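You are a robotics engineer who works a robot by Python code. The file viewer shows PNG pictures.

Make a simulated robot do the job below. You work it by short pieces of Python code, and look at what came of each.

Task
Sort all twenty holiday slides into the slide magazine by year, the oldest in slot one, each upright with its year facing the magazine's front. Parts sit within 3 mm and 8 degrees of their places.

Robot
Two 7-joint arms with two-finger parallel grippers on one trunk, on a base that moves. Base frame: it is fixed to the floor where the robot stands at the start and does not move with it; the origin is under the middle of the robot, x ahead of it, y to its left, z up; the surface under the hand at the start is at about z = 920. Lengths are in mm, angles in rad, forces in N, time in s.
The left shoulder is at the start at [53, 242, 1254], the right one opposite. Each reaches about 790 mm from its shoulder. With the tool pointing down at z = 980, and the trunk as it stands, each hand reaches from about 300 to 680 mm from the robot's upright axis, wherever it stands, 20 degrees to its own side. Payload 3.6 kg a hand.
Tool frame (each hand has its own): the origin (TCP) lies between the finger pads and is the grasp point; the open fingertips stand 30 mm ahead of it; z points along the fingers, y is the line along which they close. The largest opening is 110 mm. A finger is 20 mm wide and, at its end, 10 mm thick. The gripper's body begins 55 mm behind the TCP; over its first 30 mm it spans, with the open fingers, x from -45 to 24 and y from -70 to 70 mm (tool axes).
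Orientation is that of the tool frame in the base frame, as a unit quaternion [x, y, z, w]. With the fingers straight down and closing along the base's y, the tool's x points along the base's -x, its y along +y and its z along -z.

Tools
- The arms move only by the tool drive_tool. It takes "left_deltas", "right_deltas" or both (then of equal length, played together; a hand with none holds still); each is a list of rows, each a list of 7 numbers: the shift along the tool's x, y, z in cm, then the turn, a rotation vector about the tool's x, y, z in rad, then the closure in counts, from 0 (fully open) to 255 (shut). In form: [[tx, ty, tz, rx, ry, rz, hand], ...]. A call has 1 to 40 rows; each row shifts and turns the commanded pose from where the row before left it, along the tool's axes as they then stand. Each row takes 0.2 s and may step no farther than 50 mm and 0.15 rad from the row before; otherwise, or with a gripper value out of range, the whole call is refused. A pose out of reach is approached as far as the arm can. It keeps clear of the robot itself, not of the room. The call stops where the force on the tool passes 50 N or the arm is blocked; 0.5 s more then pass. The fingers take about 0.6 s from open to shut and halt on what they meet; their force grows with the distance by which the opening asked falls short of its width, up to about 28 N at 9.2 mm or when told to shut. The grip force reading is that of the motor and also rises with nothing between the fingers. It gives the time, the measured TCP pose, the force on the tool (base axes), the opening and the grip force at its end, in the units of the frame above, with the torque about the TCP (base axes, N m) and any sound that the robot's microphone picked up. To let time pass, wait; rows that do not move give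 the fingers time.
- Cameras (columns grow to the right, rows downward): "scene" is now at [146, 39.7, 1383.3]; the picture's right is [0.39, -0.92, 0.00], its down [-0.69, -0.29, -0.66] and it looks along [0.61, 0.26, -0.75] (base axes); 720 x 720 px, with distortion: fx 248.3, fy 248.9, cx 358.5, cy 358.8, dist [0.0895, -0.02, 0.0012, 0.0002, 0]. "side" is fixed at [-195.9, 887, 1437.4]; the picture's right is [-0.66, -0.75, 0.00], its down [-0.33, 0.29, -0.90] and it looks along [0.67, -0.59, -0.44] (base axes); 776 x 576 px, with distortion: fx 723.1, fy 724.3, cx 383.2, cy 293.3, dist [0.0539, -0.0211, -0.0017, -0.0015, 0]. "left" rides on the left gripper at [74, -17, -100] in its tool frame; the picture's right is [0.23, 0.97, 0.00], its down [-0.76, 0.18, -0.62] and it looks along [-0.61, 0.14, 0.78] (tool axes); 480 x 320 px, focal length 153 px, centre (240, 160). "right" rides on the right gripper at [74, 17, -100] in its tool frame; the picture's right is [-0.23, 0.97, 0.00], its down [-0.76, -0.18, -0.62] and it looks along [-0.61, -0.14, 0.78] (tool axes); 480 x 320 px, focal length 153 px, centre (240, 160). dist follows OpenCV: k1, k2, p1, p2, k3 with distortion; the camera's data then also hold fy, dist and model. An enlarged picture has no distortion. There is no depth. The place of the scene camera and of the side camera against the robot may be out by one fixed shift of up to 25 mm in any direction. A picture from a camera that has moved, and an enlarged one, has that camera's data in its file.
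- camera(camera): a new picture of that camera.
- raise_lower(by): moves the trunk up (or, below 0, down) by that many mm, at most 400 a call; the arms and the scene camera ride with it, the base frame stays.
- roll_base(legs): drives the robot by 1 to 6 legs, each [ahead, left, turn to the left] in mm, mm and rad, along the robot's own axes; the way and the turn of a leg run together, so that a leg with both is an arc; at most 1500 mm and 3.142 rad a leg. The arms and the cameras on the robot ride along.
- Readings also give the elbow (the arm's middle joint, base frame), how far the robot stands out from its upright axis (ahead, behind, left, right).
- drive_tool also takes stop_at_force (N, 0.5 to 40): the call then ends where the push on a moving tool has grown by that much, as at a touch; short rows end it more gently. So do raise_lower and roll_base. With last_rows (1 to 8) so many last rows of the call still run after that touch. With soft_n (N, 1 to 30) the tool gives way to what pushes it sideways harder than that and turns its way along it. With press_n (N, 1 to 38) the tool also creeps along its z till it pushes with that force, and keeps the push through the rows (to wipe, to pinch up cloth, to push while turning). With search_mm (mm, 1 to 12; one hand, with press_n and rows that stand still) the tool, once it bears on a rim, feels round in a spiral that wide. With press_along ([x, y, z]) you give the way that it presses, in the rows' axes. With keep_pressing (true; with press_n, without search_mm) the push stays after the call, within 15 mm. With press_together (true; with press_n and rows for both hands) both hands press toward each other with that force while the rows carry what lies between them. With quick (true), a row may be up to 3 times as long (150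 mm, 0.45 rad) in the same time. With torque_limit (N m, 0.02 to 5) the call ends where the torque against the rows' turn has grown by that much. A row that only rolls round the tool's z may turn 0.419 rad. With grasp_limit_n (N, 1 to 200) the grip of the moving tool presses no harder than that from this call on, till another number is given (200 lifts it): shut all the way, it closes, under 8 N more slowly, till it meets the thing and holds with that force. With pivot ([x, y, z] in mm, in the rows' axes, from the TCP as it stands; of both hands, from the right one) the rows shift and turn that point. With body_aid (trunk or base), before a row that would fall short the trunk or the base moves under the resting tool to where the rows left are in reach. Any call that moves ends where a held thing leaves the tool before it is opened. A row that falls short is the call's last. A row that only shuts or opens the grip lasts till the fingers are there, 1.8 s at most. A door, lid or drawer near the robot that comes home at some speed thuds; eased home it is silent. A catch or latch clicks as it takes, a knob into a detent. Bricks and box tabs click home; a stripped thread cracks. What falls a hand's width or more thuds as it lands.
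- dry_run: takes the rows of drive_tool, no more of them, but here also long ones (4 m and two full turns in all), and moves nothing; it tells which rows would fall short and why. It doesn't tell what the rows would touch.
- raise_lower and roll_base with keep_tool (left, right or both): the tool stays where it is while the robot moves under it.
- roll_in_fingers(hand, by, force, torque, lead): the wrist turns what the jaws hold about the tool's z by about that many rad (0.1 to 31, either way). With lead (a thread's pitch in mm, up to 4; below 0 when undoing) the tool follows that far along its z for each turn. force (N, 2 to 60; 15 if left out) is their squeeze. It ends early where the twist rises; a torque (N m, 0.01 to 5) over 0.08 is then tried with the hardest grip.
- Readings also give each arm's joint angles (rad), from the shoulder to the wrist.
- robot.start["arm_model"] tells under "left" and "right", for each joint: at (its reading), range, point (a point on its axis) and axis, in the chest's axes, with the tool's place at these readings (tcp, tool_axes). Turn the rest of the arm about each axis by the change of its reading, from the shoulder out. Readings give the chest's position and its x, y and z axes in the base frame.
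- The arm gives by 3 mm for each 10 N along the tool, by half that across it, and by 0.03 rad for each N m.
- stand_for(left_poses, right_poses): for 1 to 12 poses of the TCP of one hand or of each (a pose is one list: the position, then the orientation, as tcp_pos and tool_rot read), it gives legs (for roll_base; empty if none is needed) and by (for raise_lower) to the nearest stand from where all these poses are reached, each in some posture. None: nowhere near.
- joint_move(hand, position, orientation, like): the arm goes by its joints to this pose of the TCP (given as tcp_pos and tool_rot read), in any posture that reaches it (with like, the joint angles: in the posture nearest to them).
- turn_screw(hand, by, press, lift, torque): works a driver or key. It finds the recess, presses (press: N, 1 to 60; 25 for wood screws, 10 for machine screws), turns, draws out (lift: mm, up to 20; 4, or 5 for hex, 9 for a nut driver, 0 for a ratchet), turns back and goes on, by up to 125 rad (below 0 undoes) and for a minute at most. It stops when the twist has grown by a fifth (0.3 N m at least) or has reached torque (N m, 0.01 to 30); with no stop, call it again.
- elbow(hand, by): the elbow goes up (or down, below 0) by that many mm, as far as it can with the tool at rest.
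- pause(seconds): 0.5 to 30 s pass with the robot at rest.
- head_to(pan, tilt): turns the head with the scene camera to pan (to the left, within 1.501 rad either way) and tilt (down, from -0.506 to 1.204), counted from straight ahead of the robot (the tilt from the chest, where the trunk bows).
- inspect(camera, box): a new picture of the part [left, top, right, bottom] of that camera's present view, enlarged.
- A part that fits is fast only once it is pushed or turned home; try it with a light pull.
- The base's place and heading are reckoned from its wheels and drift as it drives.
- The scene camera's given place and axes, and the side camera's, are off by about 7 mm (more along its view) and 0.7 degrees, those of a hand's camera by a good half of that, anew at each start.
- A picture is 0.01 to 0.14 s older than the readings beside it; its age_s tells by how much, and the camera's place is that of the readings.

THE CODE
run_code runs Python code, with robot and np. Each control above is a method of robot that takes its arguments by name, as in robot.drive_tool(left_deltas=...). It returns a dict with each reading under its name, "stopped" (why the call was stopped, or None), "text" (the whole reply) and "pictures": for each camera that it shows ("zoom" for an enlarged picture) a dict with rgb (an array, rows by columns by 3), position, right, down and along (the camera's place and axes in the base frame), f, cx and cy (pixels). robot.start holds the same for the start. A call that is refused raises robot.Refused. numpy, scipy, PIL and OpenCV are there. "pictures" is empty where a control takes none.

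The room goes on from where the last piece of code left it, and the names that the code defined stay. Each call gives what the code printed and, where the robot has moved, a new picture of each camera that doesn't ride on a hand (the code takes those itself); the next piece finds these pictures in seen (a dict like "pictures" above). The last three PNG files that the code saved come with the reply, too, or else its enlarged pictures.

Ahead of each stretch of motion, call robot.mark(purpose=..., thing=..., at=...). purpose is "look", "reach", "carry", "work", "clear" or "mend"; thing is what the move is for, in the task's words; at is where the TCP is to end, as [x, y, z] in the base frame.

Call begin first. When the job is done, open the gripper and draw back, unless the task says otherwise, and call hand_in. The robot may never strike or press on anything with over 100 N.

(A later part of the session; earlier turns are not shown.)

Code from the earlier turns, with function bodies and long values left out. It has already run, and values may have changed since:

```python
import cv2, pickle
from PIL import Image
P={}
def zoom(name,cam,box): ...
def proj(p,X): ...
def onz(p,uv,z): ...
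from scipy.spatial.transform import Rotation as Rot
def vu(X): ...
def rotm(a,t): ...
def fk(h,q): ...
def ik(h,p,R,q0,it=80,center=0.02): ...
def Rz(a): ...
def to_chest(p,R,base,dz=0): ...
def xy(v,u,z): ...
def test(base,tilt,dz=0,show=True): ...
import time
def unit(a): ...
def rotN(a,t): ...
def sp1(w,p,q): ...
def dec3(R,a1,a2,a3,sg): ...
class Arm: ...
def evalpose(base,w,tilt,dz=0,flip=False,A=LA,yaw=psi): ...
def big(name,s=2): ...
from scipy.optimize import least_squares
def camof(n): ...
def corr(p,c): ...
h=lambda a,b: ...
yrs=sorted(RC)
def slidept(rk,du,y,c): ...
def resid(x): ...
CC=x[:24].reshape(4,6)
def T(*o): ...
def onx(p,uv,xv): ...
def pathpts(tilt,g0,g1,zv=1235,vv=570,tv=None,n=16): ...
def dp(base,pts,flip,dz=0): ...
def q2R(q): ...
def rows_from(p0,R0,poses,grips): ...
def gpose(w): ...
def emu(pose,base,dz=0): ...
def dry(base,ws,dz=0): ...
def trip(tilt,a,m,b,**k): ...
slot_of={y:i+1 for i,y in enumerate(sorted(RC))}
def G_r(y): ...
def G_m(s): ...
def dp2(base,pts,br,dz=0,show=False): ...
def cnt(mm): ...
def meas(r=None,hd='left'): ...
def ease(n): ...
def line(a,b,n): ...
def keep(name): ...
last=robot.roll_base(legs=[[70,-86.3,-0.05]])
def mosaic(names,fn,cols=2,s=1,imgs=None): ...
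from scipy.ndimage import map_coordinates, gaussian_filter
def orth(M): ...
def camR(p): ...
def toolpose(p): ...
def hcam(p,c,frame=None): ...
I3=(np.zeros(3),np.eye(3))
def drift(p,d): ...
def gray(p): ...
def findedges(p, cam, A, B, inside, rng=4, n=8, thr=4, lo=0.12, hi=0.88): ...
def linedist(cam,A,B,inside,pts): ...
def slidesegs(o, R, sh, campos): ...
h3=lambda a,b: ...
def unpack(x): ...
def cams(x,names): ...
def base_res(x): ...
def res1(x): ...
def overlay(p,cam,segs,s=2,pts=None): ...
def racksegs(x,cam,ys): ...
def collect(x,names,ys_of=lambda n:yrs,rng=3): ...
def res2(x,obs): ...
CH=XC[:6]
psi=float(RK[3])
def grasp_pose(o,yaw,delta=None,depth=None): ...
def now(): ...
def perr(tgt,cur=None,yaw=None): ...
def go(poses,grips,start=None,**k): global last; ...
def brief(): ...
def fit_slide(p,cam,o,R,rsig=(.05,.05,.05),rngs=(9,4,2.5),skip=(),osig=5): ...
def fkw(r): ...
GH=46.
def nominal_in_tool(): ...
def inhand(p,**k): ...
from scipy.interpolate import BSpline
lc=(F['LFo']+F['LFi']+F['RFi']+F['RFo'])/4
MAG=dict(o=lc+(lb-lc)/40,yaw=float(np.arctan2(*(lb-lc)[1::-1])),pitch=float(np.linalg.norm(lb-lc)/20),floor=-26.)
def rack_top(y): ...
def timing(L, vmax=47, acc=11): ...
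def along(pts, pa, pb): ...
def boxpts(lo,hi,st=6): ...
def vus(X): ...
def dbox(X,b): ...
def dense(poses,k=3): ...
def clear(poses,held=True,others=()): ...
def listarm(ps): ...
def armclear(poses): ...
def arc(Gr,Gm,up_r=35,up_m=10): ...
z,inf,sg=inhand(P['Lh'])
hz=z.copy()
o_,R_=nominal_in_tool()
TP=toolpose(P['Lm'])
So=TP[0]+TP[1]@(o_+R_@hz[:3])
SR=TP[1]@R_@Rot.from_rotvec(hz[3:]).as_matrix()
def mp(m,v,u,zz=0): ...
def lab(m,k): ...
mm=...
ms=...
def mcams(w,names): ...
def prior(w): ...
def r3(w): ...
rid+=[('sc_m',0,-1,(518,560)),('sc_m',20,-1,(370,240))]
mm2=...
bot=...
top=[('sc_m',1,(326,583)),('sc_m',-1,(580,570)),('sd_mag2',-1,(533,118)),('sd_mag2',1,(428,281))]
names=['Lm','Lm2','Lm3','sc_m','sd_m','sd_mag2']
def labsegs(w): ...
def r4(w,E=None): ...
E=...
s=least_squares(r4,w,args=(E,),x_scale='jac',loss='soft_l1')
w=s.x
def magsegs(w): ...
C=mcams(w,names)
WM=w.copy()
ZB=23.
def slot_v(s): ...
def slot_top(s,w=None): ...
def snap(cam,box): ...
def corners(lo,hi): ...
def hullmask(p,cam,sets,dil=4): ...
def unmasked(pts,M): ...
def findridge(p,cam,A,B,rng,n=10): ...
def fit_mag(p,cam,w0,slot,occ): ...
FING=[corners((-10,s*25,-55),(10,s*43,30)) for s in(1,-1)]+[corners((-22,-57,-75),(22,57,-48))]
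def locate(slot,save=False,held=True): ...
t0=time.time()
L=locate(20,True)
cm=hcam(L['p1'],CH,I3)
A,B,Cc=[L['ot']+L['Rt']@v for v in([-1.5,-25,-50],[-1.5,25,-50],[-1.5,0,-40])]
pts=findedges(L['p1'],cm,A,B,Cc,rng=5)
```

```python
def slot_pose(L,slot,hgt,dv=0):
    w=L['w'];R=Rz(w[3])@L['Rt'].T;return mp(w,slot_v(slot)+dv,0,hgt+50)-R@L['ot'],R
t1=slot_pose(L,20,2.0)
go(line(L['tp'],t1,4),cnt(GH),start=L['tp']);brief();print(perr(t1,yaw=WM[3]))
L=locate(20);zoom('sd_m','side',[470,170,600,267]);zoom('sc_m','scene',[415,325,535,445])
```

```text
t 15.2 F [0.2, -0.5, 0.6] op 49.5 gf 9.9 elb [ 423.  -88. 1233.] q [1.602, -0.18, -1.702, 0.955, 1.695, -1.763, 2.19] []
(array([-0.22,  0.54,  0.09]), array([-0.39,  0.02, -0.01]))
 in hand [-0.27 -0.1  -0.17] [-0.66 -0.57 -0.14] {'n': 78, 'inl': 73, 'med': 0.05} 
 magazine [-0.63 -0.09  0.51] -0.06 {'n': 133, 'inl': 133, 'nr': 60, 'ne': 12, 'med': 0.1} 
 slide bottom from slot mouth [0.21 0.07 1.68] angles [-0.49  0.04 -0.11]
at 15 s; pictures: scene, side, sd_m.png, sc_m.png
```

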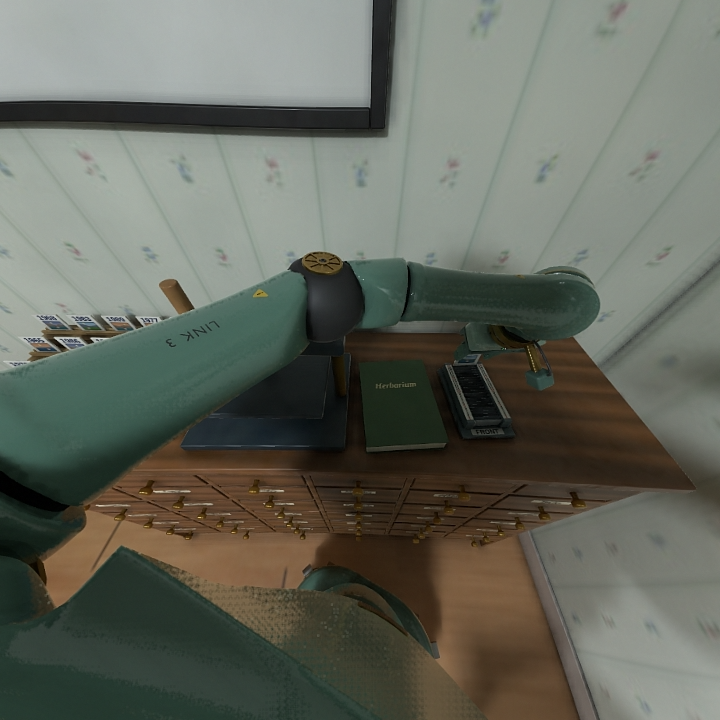

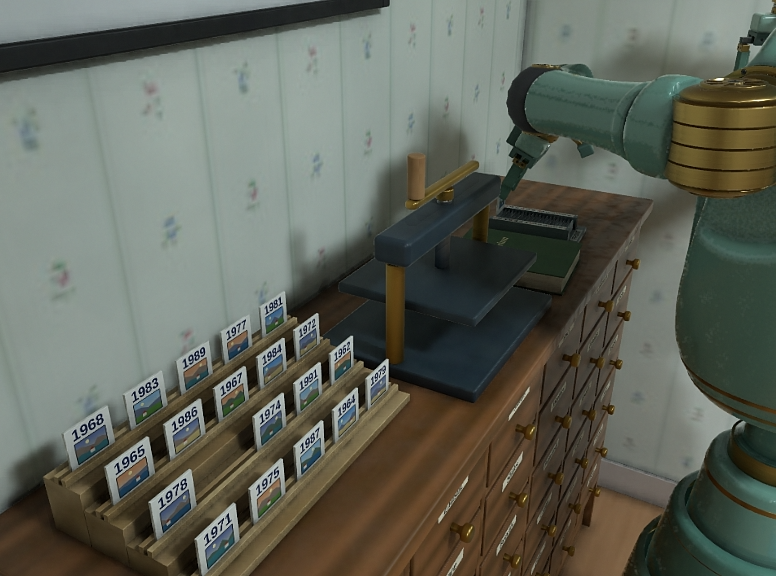

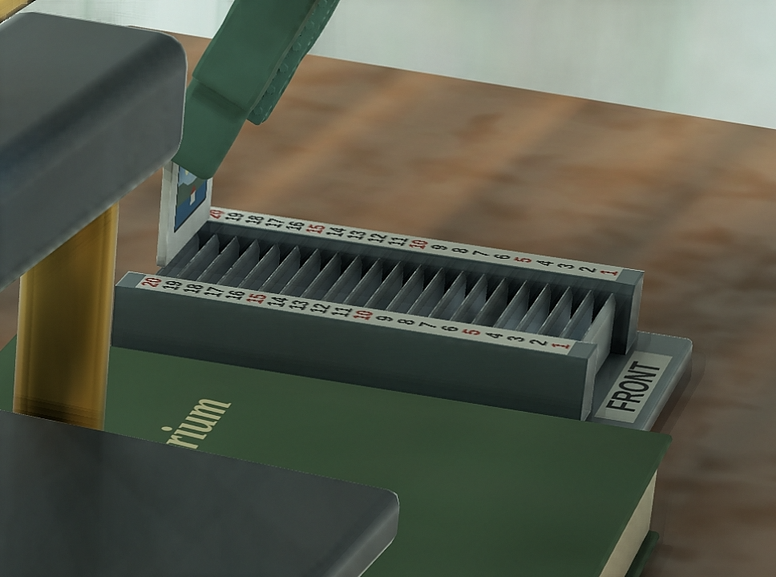

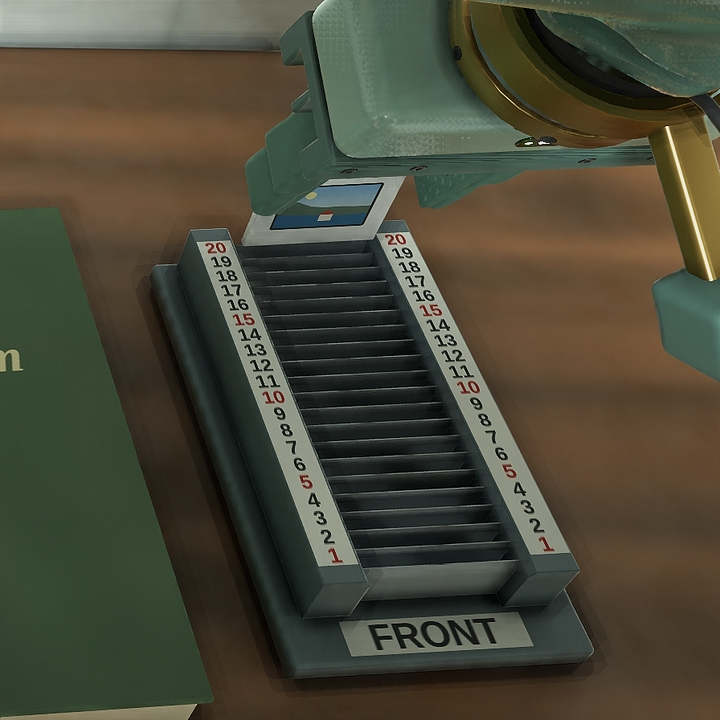

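```python
t2=slot_pose(L,20,-22.0)
go(line(L['tp'],t2,7),cnt(GH),start=L['tp'],stop_at_force=4);brief();print(perr(t2,yaw=WM[3]))
L=locate(20,True);zoom('sd_m','side',[470,170,600,267])
```

```text
t 16.9 F [0.5, 0.3, -0.6] op 49.5 gf 9.1 elb [ 420.  -91. 1218.] q [1.56, -0.199, -1.717, 0.916, 1.653, -1.726, 2.169] []
(array([-0.06, -0.46,  0.65]), array([ 0.05,  0.1 , -0.14]))
 in hand [-1.68 -0.39  0.53] [-0.01 -4.44  0.75] {'n': 76, 'inl': 56, 'med': 0.21} 
 magazine [-0.23 -0.55  0.19] -0.09 {'n': 142, 'inl': 142, 'nr': 52, 'ne': 0, 'med': 0.12} 
 slide bottom from slot mouth [  1.41   0.29 -20.25] angles [ 0.7  -3.78  0.76]
at 17 s; pictures: scene, side, loc.png, sd_m.png
```

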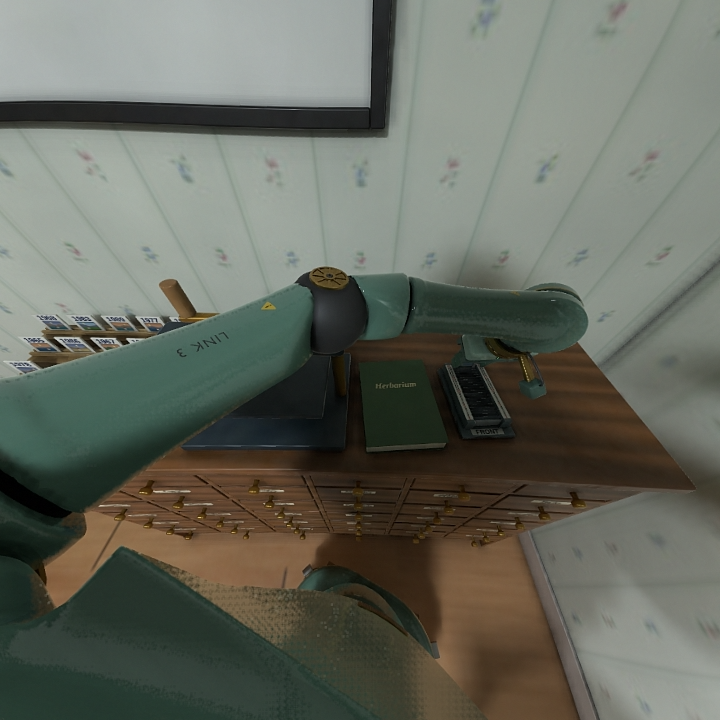

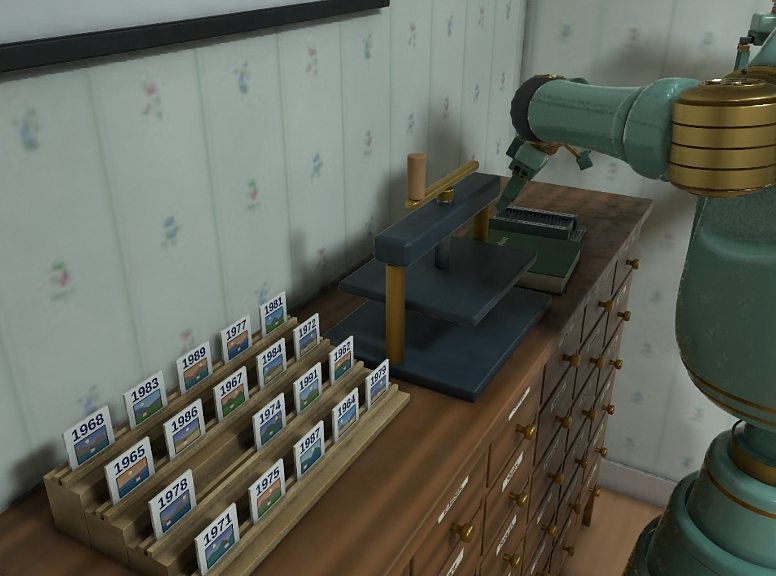

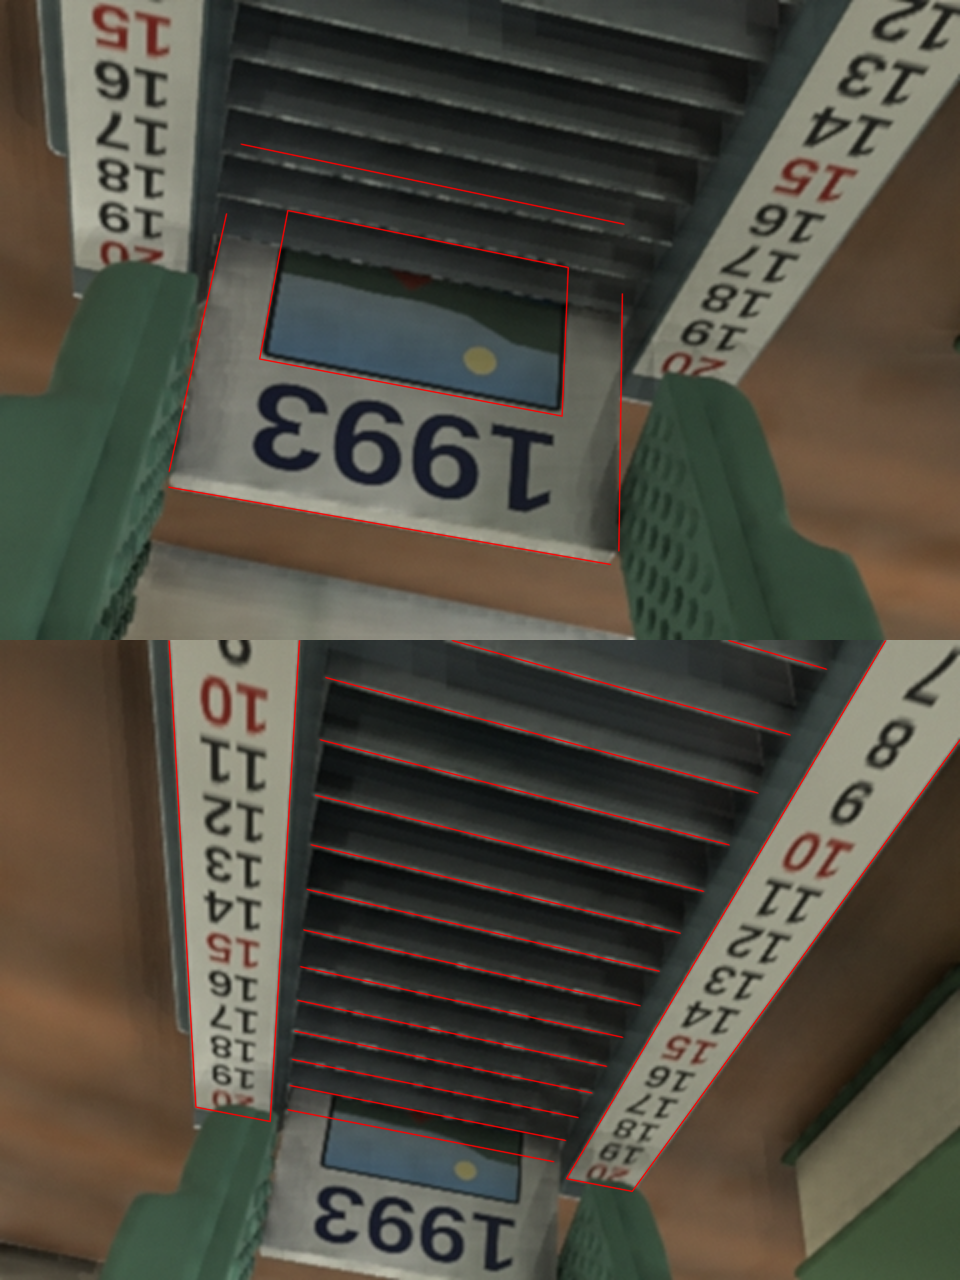

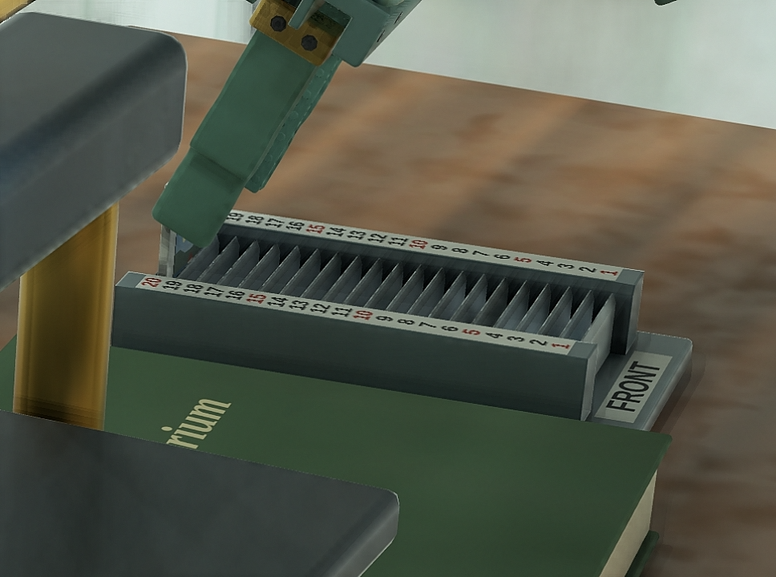

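```python
pb=snap('left',[190,95,300,168]);c0=now()
robot.mark(purpose='clear',thing='slide 1993',at=list(map(float,c0[0])))
go([c0]*2,cnt(60),start=c0);brief()
pa=snap('left',[190,95,300,168])
def seated(p,slot,w=None):
    w=WM if w is None else w
    z,inf,sg=fit_slide(p,hcam(p,CH),slot_top(slot,w),Rz(w[3]),rsig=(.02,.02,.01),skip=(6,),rngs=(7,4,2));return z,inf,sg
for p in(pb,pa):
    z,inf,sg=seated(p,20,L['w']);print(z[:3],z[3:]*57.3,inf)
Image.fromarray(np.vstack([overlay(pb,hcam(pb,CH),[],1),overlay(pa,hcam(pa,CH),sg,1)])).save('rel.png')
```

```text
t 17.7 F [1.0, 0.0, 0.7] op 60.3 gf 0.1 elb [ 416.  -94. 1219.] q [1.559, -0.208, -1.717, 0.902, 1.658, -1.733, 2.169] []
[-0.41 -0.13  1.95] [ 0.23  0.17 -0.02] {'n': 61, 'inl': 54, 'med': 0.05}
[-0.74 -0.32 -0.37] [-0.11  0.45 -0.02] {'n': 60, 'inl': 55, 'med': 0.06}
at 18 s; pictures: scene, side, rel.png
```

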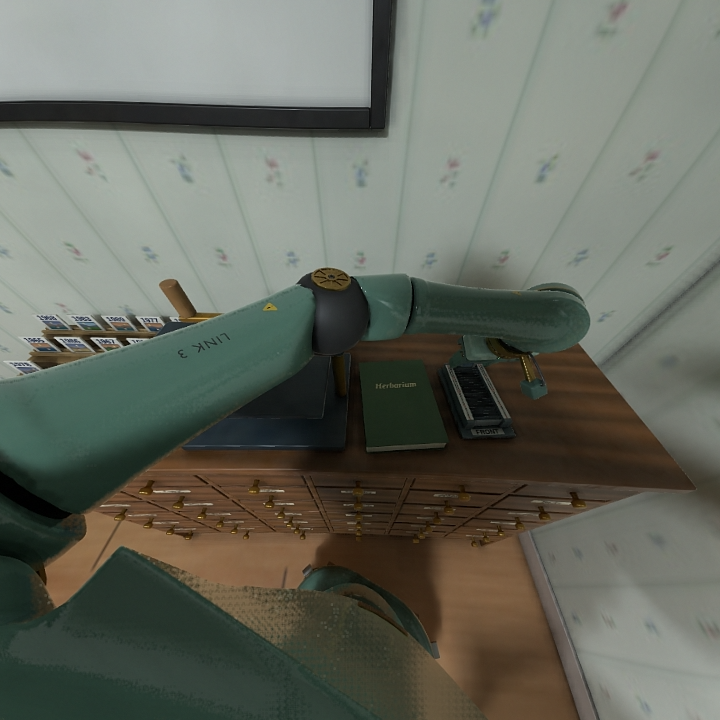

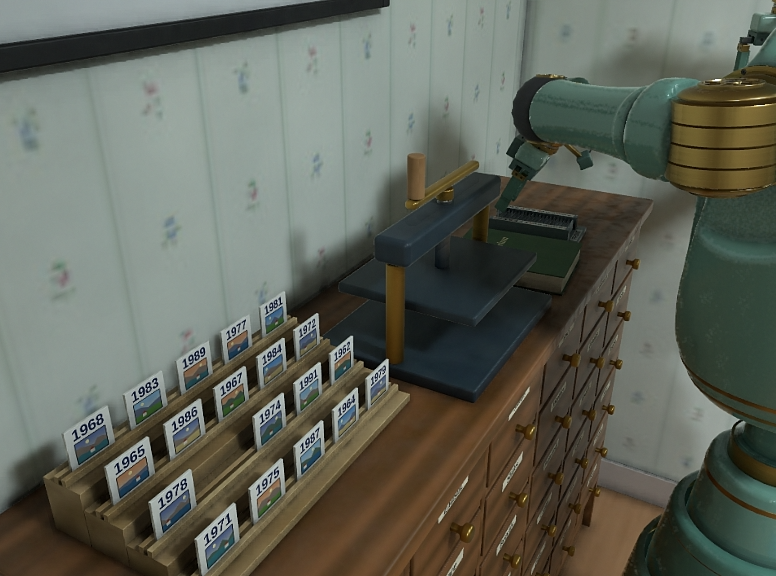

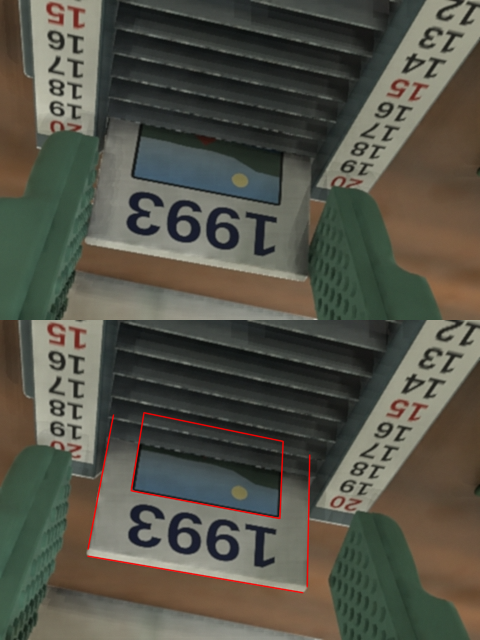

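```python
ZB=23.4;DELTA=3.3;done=[93];LOG={};bias_r=np.zeros(3);bias_m=np.zeros(3)
class Halt(Exception):pass
def need(c,msg):
    if not c:raise Halt(msg)
_slidesegs=slidesegs
def slidesegs(o,R,sh,campos):
    sg=_slidesegs(o,R,sh,campos);f=lambda v,u,z:o+R@np.array([v,u,z])
    return sg+[(f(-1.5,-25,-49.4),f(-1.5,25,-49.4),f(-1.5,0,-40),0)]
def seated(p,slot,w=None):
    w=WM if w is None else w
    return fit_slide(p,hcam(p,CH),slot_top(slot,w),Rz(w[3]),rsig=(.02,.02,.01),skip=(6,7),rngs=(7,4,2))
def arc(Gr,Gm,up_r=35,up_m=15):
    a,b=vu(Gr),vu(Gm);k=np.clip((a[1]-264)/280,0,1);Z=np.array([0,0,1.])
    c=[a+Z*up_r,np.r_[a[:2],1120+50*(1-k)],[a[0]*.35+575*.65,250+70*k,1225-15*k],[578,131,1230],[570,-90,1245],[b[0],b[1]+50,1175],b+Z*(up_m+55),b+Z*up_m]
    c=np.array(c,float);n=len(c);kn=np.r_[[0]*3,np.linspace(0,1,n-2),[1]*3]
    pts=np.vstack([a+np.outer(np.linspace(0,up_r,20)[:-1],Z),BSpline(kn,c,3)(np.linspace(0,1,400)),b+np.outer(np.linspace(up_m,0,10)[1:],Z)])
    return np.array([xy(*p) for p in pts])
def top_of(tp):o,R=nominal_in_tool();return tp[0]+tp[1]@o
def checked_go(ps,grip,c0,held,y):
    others=[k for k in yrs if k not in done and k!=y];d=clear(ps,held,others)
    need(d['bar']>5 and d['knob']>20 and d['lever']>20 and d.get('slides',9)>3,f'clearance {d}')
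    t=robot.dry_run(left_deltas=rows_from(*c0,ps,[grip]*len(ps)))['text'];need(t.startswith('every'),t)
    go(ps,grip,start=c0);need(not last['stopped'],'stopped')
def fetch(y):
    global bias_r
    c0=now();Gr=rack_top(y);g=grasp_pose(Gr,psi);g=(g[0]-Rz(psi)@bias_r,g[1])
    ps=along(arc(Gr,top_of(c0))[::-1],c0,g)
    robot.mark(purpose='reach',thing=f'slide 19{y}',at=list(map(float,g[0])))
    checked_go(ps,cnt(60),c0,False,y);print(f'-- 19{y} reach');brief();print(' arrival',*perr(g))
def grip(y):
    p=snap('left',[180,95,300,175]);c0=toolpose(p);o=rack_top(y)
    z,inf,sg=fit_slide(p,hcam(p,CH),o,Rz(psi),rsig=(.005,.01,.01),skip=(7,));print(' in rack',z[:3],z[3:]*57.3,inf)
    need(inf['inl']>60 and np.abs(z[:3]).max()<3,'slide not where expected')
    g=grasp_pose(o+Rz(psi)@z[:3],psi);e=perr(g,c0)[0];print(' off before shutting',e);need(np.abs(e).max()<5,'far off')
    go([g]*4,[cnt(58),cnt(54),cnt(GH),cnt(GH)],start=c0);brief()
    p=snap('left',[190,95,300,168]);z,inf,sg=inhand(p,skip=(7,));print(' gripped',z[:3],z[3:]*57.3,inf);LOG[y]=dict(grip=p,zg=z)
    need(48.6<last['left_opening']<50.4 and last['left_grip_force']>6,'bad grip')
    need(inf['inl']>60 and -1.6<z[0]<1.3 and abs(z[2])<2.5,'slide badly placed in the fingers')
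HOV=7.
def carry(y):
    s=slot_of[y];c0=now();o_,R_=nominal_in_tool();z=LOG[y]['zg']
    hv=slot_pose(dict(w=WM,ot=o_+R_@z[:3],Rt=R_),s,HOV,-2.0);hv=(hv[0]-Rz(WM[3])@bias_m,hv[1])
    ps=along(arc(top_of(c0),top_of(hv)),c0,hv)
    robot.mark(purpose='carry',thing=f'slide 19{y}',at=list(map(float,grasp_pose(slot_top(s),WM[3])[0])))
    checked_go(ps,cnt(GH),c0,True,y);brief();print(' arrival',*perr(hv,yaw=WM[3]))
def insert(y,save=False):
    s=slot_of[y];L=locate(s,save);LOG[y]['L']=L
    need(L['inf']['inl']>60 and L['infm']['inl']>40 and L['infm']['inl']>.8*L['infm']['n'],'poor view')
    need(np.abs(L['zm'][:3]).max()<2 and abs(L['zm'][3])<.012,'magazine moved?')
    need(np.abs(L['z'][:3]-LOG[y]['zg'][:3]).max()<1.2 and np.abs(L['z'][3:]).max()<.045,'slide shifted in the fingers')
    need(np.abs(L['b'][:2]).max()<6 and L['b'][2]>2.5,'hover off')
    h0=L['b'][2];h1=-ZB+.5;a=L['tp'];t0=slot_pose(L,s,h0);rv=Rot.from_matrix(a[1].T@t0[1]).as_rotvec();ps=[]
    for f,k in zip([.04,.13,.27,.43,.59,.75,.89,.97,1],[.4,.85,1,1,1,1,1,1,1]):
        ps.append((a[0]+(t0[0]-a[0])*k+[0,0,(h1-h0)*f],a[1]@Rot.from_rotvec(rv*k).as_matrix()))
    go(ps,cnt(GH),start=a,stop_at_force=4);brief()
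    p=snap('left',[190,95,300,168]);zi,inf,sg=inhand(p,skip=(6,7),rsig=(.02,.02,.01));z,inf2,sg=seated(p,s);LOG[y]['in']=p
    print(' lowered: from seat',z[:3],z[3:]*57.3,inf2,'slip',zi[:3]-L['z'][:3])
    need(not last['stopped'] and abs(z[2])<3.5 and abs(z[0])<2.2 and inf2['inl']>35,'not down in its slot')
def release(y):
    s=slot_of[y];c0=now();robot.mark(purpose='clear',thing=f'slide 19{y}',at=list(map(float,c0[0])))
    go([c0]*2,cnt(60),start=c0);p=snap('left',[190,95,300,168]);z,inf,sg=seated(p,s);LOG[y]['rel']=p;LOG[y]['zs']=z
    print(f' 19{y} released in slot {s}',z[:3],z[3:]*57.3,inf,'op',last['left_opening']);done.append(y)
    need(abs(z[2])<2 and abs(z[0])<2.5 and inf['inl']>35 and last['left_opening']>58,'not seated')
fetch(91);grip(91);Image.fromarray(LOG[91]['grip']['rgb']).save('g.png')
```

```text
-- 1991 reach
t 23.5 F [0.5, 0.1, -0.1] op 60.3 gf 0.1 elb [ 145.  388. 1129.] q [2.344, 2.258, -2.096, 2.084, 1.588, -1.623, 0.754] []
 arrival [ 2.46  1.81 -1.58] [-0.06 -0.12 -0.04]
 in rack [ 0.46  0.11 -1.19] [-0.17  0.   -0.19] {'n': 84, 'inl': 83, 'med': 0.06}
 off before shutting [ 2.    1.7  -0.39]
t 24.6 F [0.3, -0.9, 0.5] op 49.4 gf 8.2 elb [ 145.  385. 1130.] q [2.337, 2.262, -2.094, 2.096, 1.587, -1.623, 0.764] []
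 gripped [-0.08 -0.19 -0.03] [-0.65  0.06 -0.36] {'n': 82, 'inl': 79, 'med': 0.12}
at 25 s; pictures: scene, side, g.png
```

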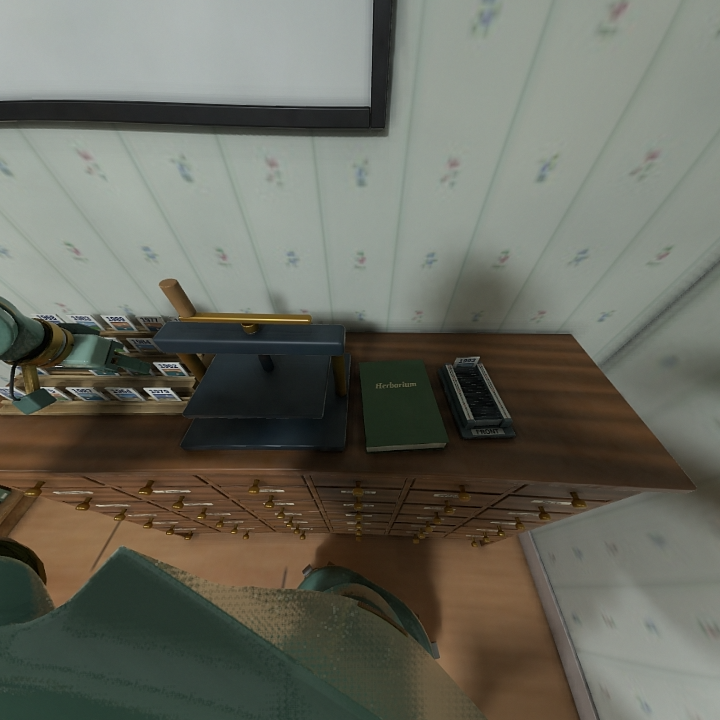

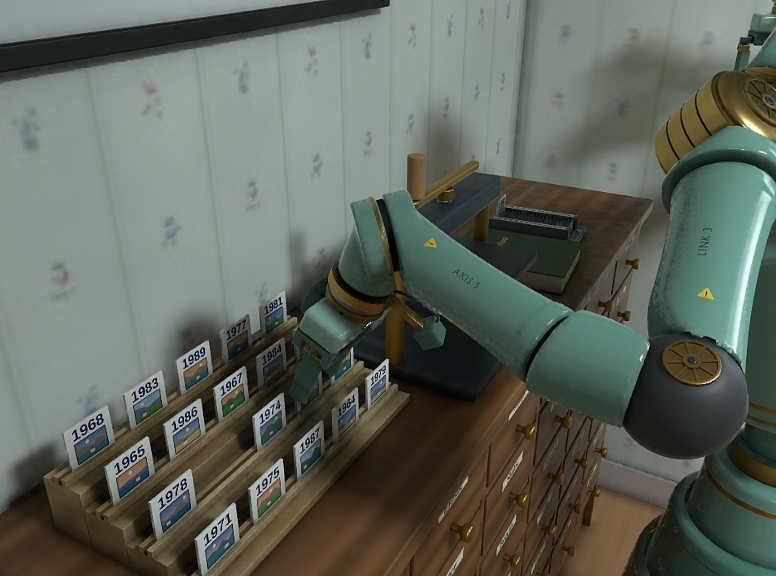

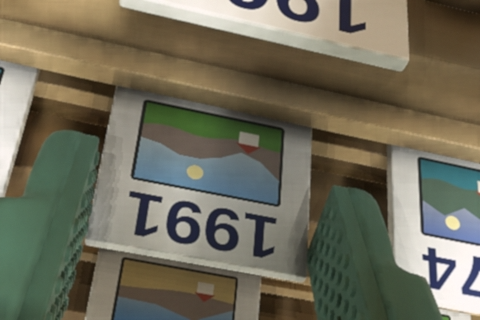

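```python
HIST=[]
def go(poses,grips,start=None,**k):
    global last
    start=start or now()
    if np.isscalar(grips):grips=[grips]*len(poses)
    rows=rows_from(*start,poses,grips)
    last=robot.drive_tool(left_deltas=rows,**k)
    HIST.append(dict(start=start,rows=rows,end=now(),rd=meas(),tgt=poses[-1],stopped=last['stopped']))
    if last['stopped']:print('STOPPED',last['stopped'])
    return last
HOV=8.
carry(91);insert(91,True);zoom('sd_m','side',[470,170,600,267]);Image.fromarray(LOG[91]['in']['rgb']).resize((960,640),Image.BICUBIC).save('in.png')
```

```text
t 30.9 F [0.3, 0.6, 0.2] op 49.1 gf 9.2 elb [ 420.  -87. 1231.] q [1.597, -0.178, -1.669, 0.995, 1.684, -1.812, 2.236] []
 arrival [ 0.45 -0.32  1.6 ] [ 0.23  0.15 -0.14]
 in hand [ 0.22 -0.07  0.27] [-0.92  0.88  0.37] {'n': 54, 'inl': 42, 'med': 0.17} 
 magazine [0.67 0.52 1.88] -0.02 {'n': 134, 'inl': 132, 'nr': 56, 'ne': 12, 'med': 0.2} 
 slide bottom from slot mouth [-2.87 -1.32  7.98] angles [-0.69  1.04  0.25]
Traceback (most recent call last):
  File "code36", line 12, in <module>
    carry(91);insert(91,True);zoom('sd_m','side',[470,170,600,267]);Image.fromarray(LOG[91]['in']['rgb']).resize((960,640),Image.BICUBIC).save('in.png')
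              ~~~~~~^^^^^^^^^
  File "code35", line 48, in insert
    need(L['inf']['inl']>60 and L['infm']['inl']>40 and L['infm']['inl']>.8*L['infm']['n'],'poor view')
    ~~~~^^^^^^^^^^^^^^^^^^^^^^^^^^^^^^^^^^^^^^^^^^^^^^^^^^^^^^^^^^^^^^^^^^^^^^^^^^^^^^^^^^^^^^^^^^^^^^^
  File "code35", line 4, in need
    if not c:raise Halt(msg)
             ^^^^^^^^^^^^^^^
Halt: poor view
at 31 s; pictures: scene, side, loc.png
```

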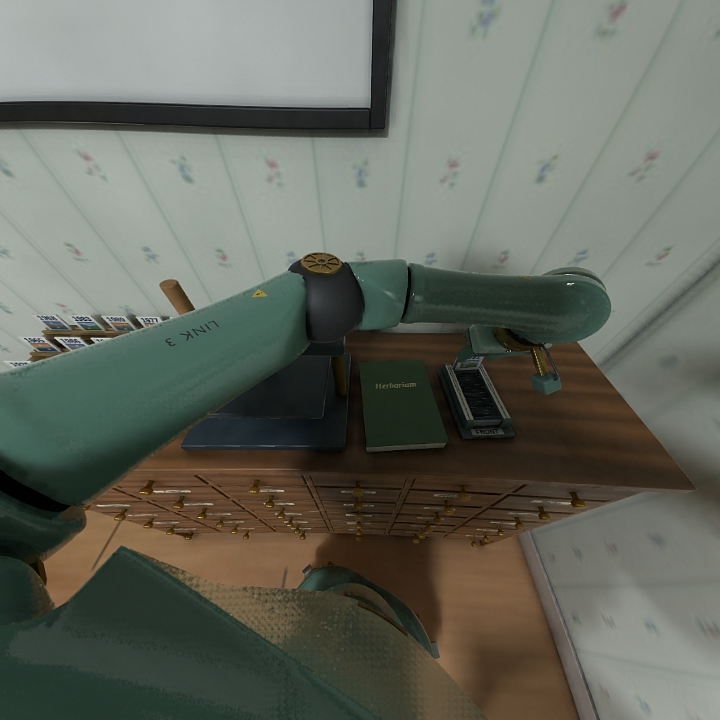

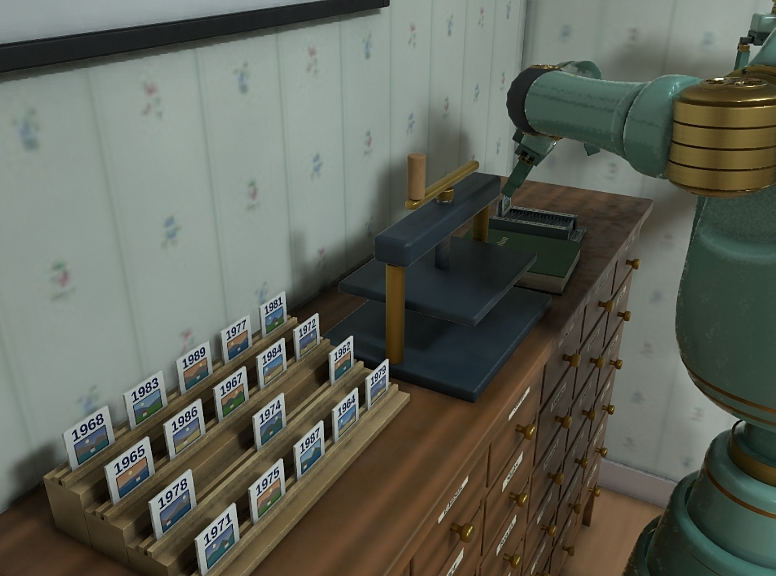

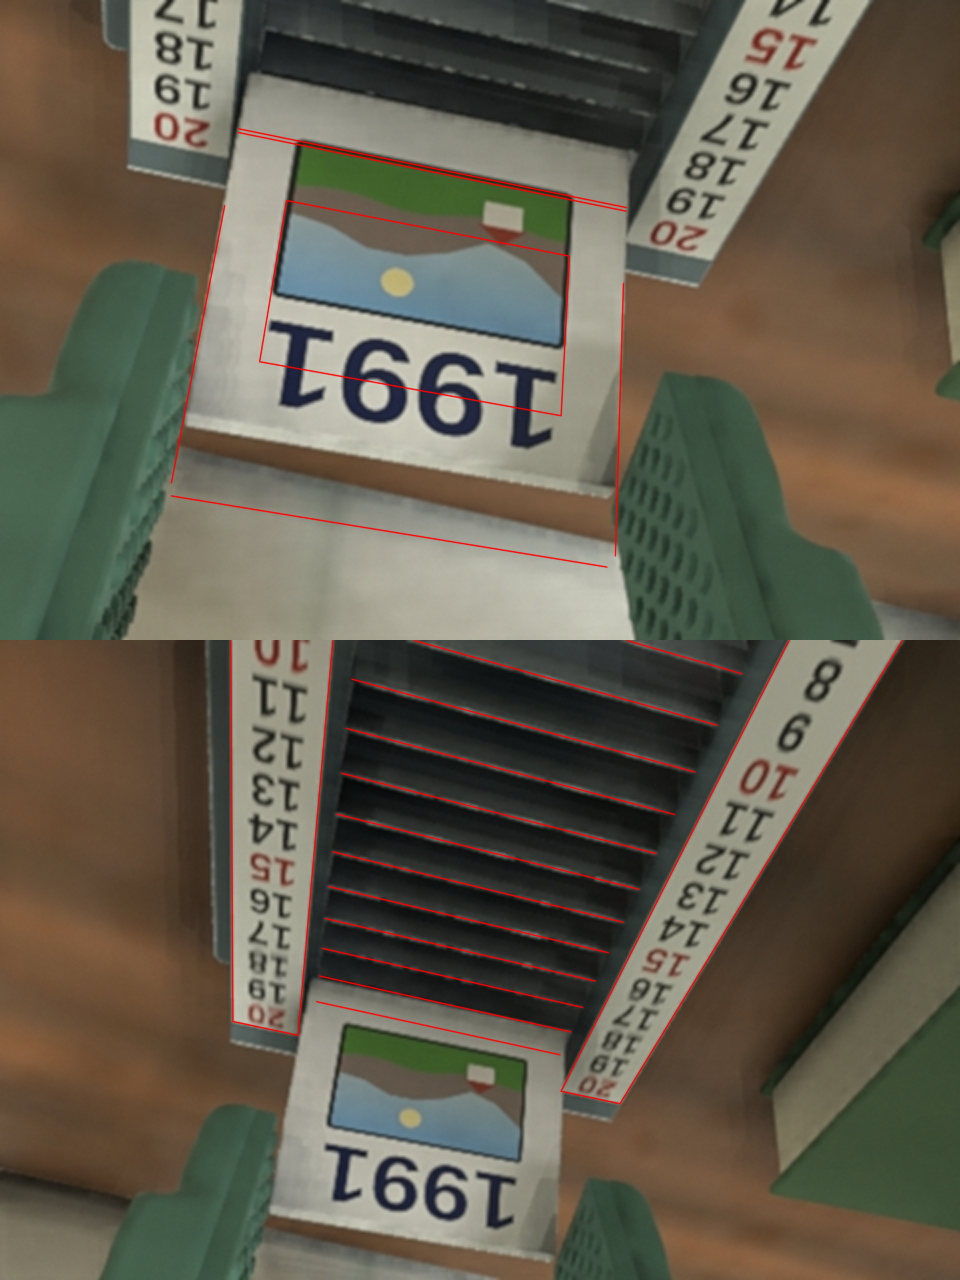

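```python
p1=LOG[91]['L']['p1'];o_,R_=nominal_in_tool();cm=hcam(p1,CH,I3)
for dz in(-7,-9,-11):
    z,inf,sg=fit_slide(p1,cm,o_+R_@[0,0,dz],R_,rsig=(.1,.1,.1),osig=8);print(z[:3]+[0,0,dz],z[3:]*57.3,inf)
Image.fromarray(overlay(p1,cm,sg,2)).save('ov.png')
zoom('sd_m','side',[480,170,570,237]);zoom('sc_m','scene',[415,325,535,445])
```

```text
[ 0.46 -0.18 -8.89] [-1.07  2.5   0.2 ] {'n': 95, 'inl': 94, 'med': 0.11}
[ 0.46 -0.18 -8.89] [-1.07  2.5   0.2 ] {'n': 95, 'inl': 94, 'med': 0.11}
[ 0.46 -0.18 -8.89] [-1.07  2.5   0.2 ] {'n': 95, 'inl': 94, 'med': 0.11}
at 31 s; pictures: ov.png, sd_m.png, sc_m.png
```

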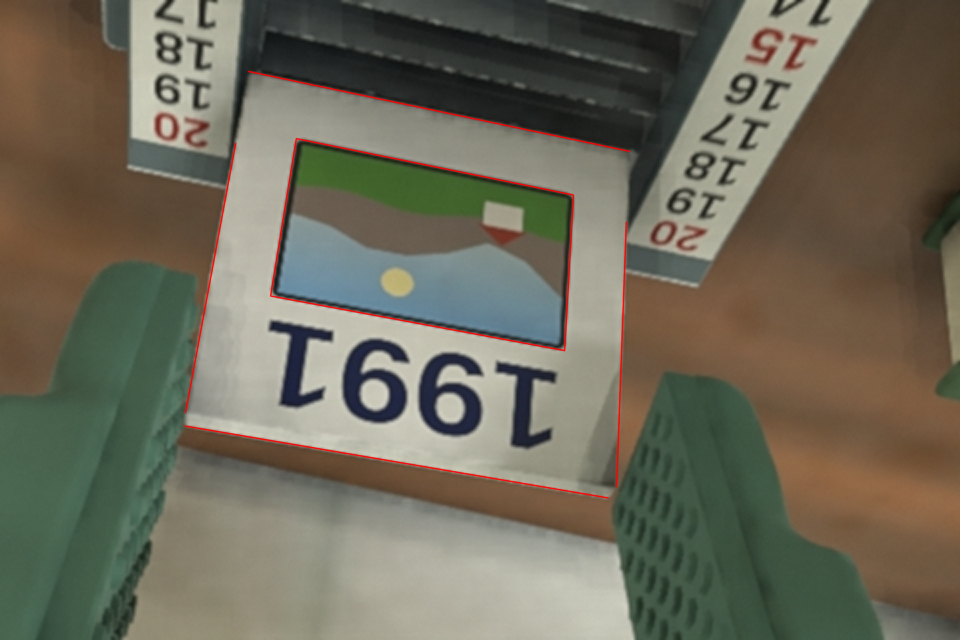

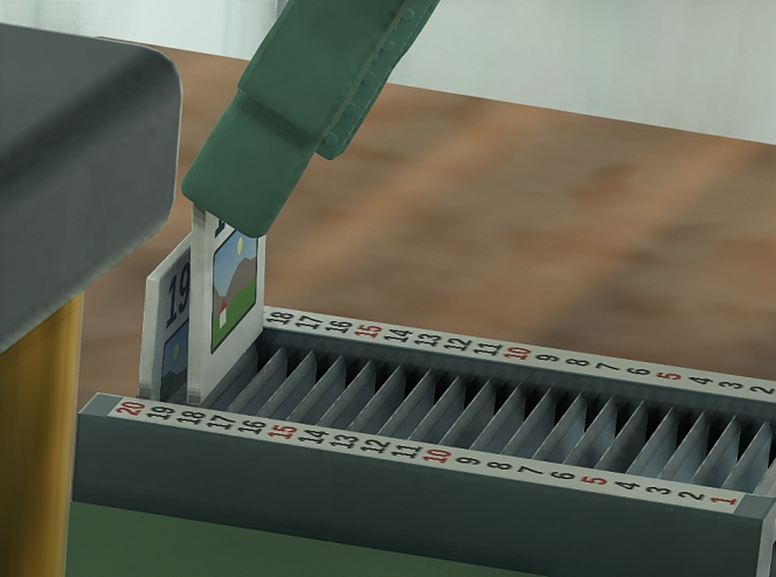

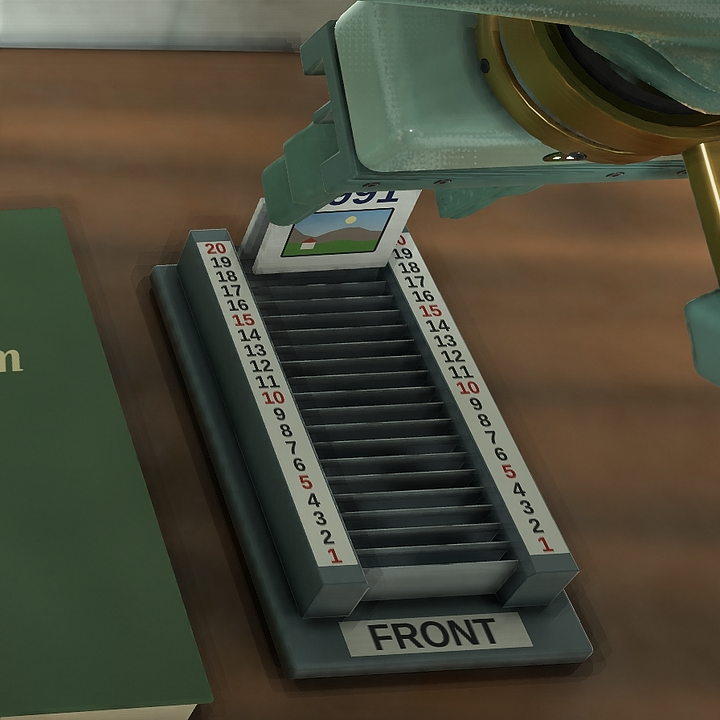

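```python
def inhand(p,skip=(),rsig=(.05,.08,.05),dzs=(0,-4,-8,4)):
    o,R=nominal_in_tool();cm=hcam(p,CH,I3);best=None
    for dz in dzs:
        z,inf,sg=fit_slide(p,cm,o+R@[0,0,dz],R,rsig=rsig,skip=skip);z[2]+=dz
        if best is None or inf['inl']>best[1]['inl']+3:best=(z,inf,sg)
        if inf['inl']>=.82*12*(8-len(skip)):break
    return best
L=locate(19)
robot.mark(purpose='mend',thing='slide 1991',at=list(map(float,slot_pose(L,19,-ZB+.5)[0])))
t1=slot_pose(L,19,0.3)
go(line(L['tp'],t1,4),cnt(GH),start=L['tp']);brief()
L=locate(19,True)
```

```text
in hand [ 0.47 -0.18 -8.89] [-1.07  2.5   0.2 ] {'n': 95, 'inl': 94, 'med': 0.1} 
 magazine [0.67 0.52 1.88] -0.02 {'n': 131, 'inl': 131, 'nr': 54, 'ne': 12, 'med': 0.21} 
 slide bottom from slot mouth [-4.05 -1.52 -1.13] angles [-0.83  2.66  0.09]
t 31.9 F [0.2, -0.5, 0.1] op 49.1 gf 9.5 elb [ 423.  -89. 1233.] q [1.6, -0.185, -1.691, 1.009, 1.662, -1.826, 2.265] []
 in hand [ 0.42 -0.19 -8.9 ] [-1.06  2.43  0.24] {'n': 92, 'inl': 91, 'med': 0.07} 
 magazine [-0.53 -0.4  -0.62] -0.07 {'n': 130, 'inl': 129, 'nr': 56, 'ne': 12, 'med': 0.18} 
 slide bottom from slot mouth [-0.04  0.12 -0.11] angles [-0.3   0.12  0.11]
at 32 s; pictures: scene, side, loc.png
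```

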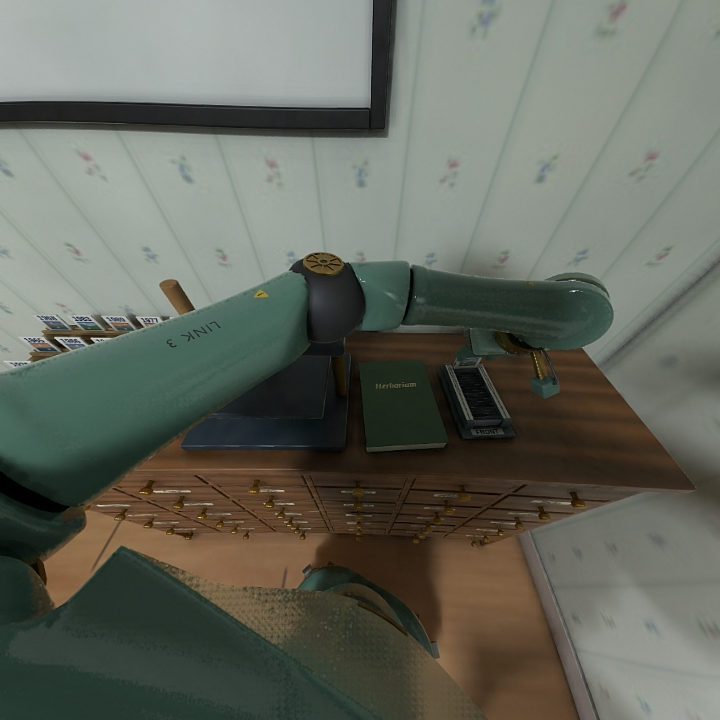

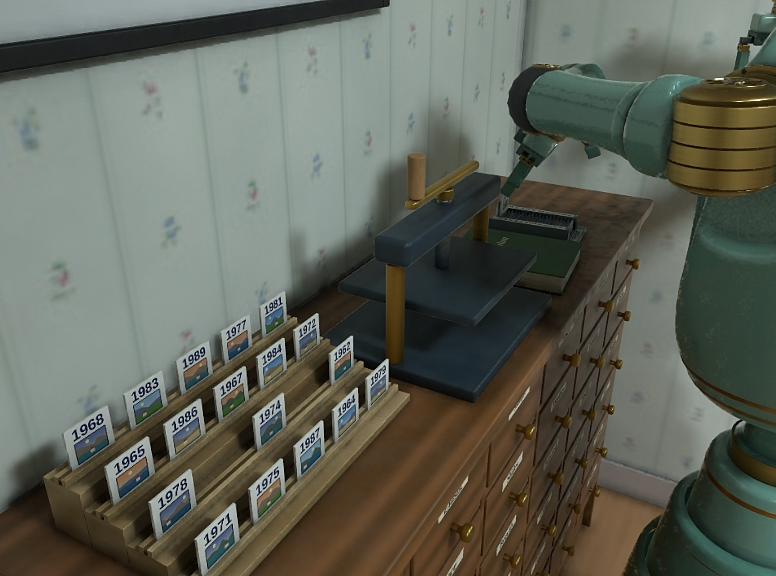

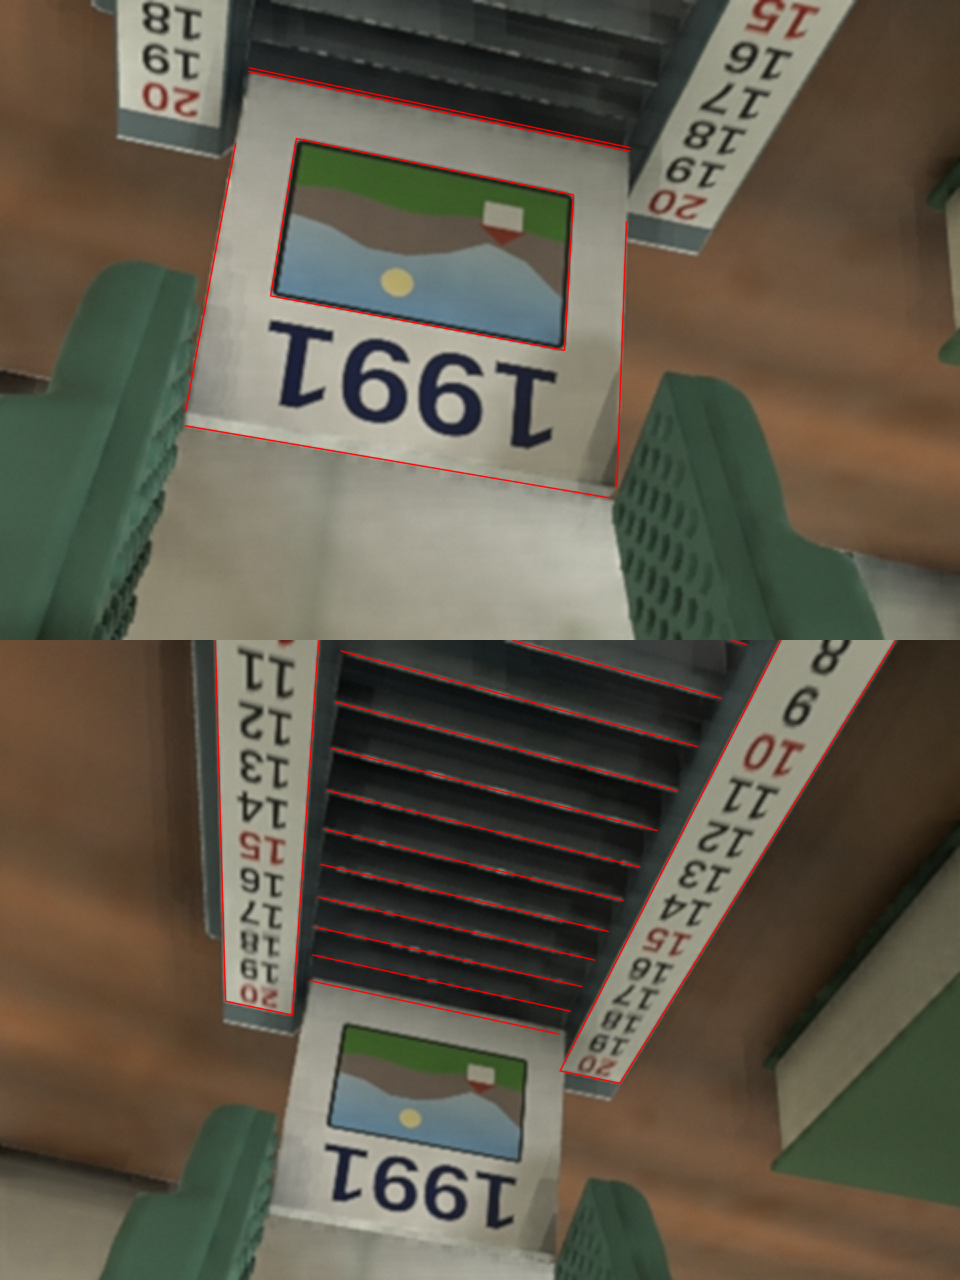

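```python
def seat_check(slot):
    p1=snap('left',[190,95,300,168]);p2=snap('left',[165,45,330,155]);tp=toolpose(p2)
    occ=[corners((-10,s*24,-55),(10,s*48,30))@tp[1].T+tp[0] for s in(1,-1)]+[corners((slot_v(slot)-2.5,-25.5,-3),(slot_v(20)+3,25.5,30))@Rz(WM[3]).T+WM[:3]]
    w,zm,infm=fit_mag(p2,hcam(p2,CH),WM,slot,occ);z,inf,sg=seated(p1,slot,w)
    return z,inf,zm,infm,p1,w
def release(y):
    s=slot_of[y];c0=now();robot.mark(purpose='clear',thing=f'slide 19{y}',at=list(map(float,c0[0])))
    go([c0]*2,cnt(60),start=c0);z,inf,zm,infm,p,w=seat_check(s);LOG[y]['rel']=p;LOG[y]['zs']=z
    print(f' 19{y} released in slot {s}',z[:3],z[3:]*57.3,inf['inl'],'mag',zm[:3],infm['inl'],'op',last['left_opening']);done.append(y)
    need(abs(z[2])<2 and abs(z[0])<2.5 and inf['inl']>35 and last['left_opening']>58,'not seated')
robot.mark(purpose='carry',thing='slide 1991',at=list(map(float,slot_pose(L,19,-ZB+.5)[0])))
t2=slot_pose(L,19,-ZB+.5)
go(line(L['tp'],t2,7),cnt(GH),start=L['tp'],stop_at_force=4);brief()
z,inf,zm,infm,p,w=seat_check(19);print(z[:3],z[3:]*57.3,inf,zm,infm)
need(abs(z[2])<3 and abs(z[0])<2.2 and inf['inl']>35,'not down');release(91)
Image.fromarray(np.vstack([p['rgb'],LOG[91]['rel']['rgb']])).save('rel.png');zoom('sd_m','side',[480,170,570,237])
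```

```text
t 33.8 F [0.8, -0.7, 0.3] op 49.1 gf 9.3 elb [ 418.  -94. 1220.] q [1.559, -0.202, -1.71, 0.972, 1.618, -1.791, 2.246] []
[-0.51 -0.02  0.85] [ 0.03  0.29 -0.41] {'n': 58, 'inl': 54, 'med': 0.1} [-0.43 -0.53  1.23 -0.  ] {'n': 152, 'inl': 152, 'nr': 63, 'ne': 0, 'med': 0.16}
 1991 released in slot 19 [-0.1   0.55  0.22] [-0.2   0.43  0.04] 53 mag [ 0.2  -0.96  0.06] 152 op 60.2
at 35 s; pictures: scene, side, rel.png, sd_m.png
```

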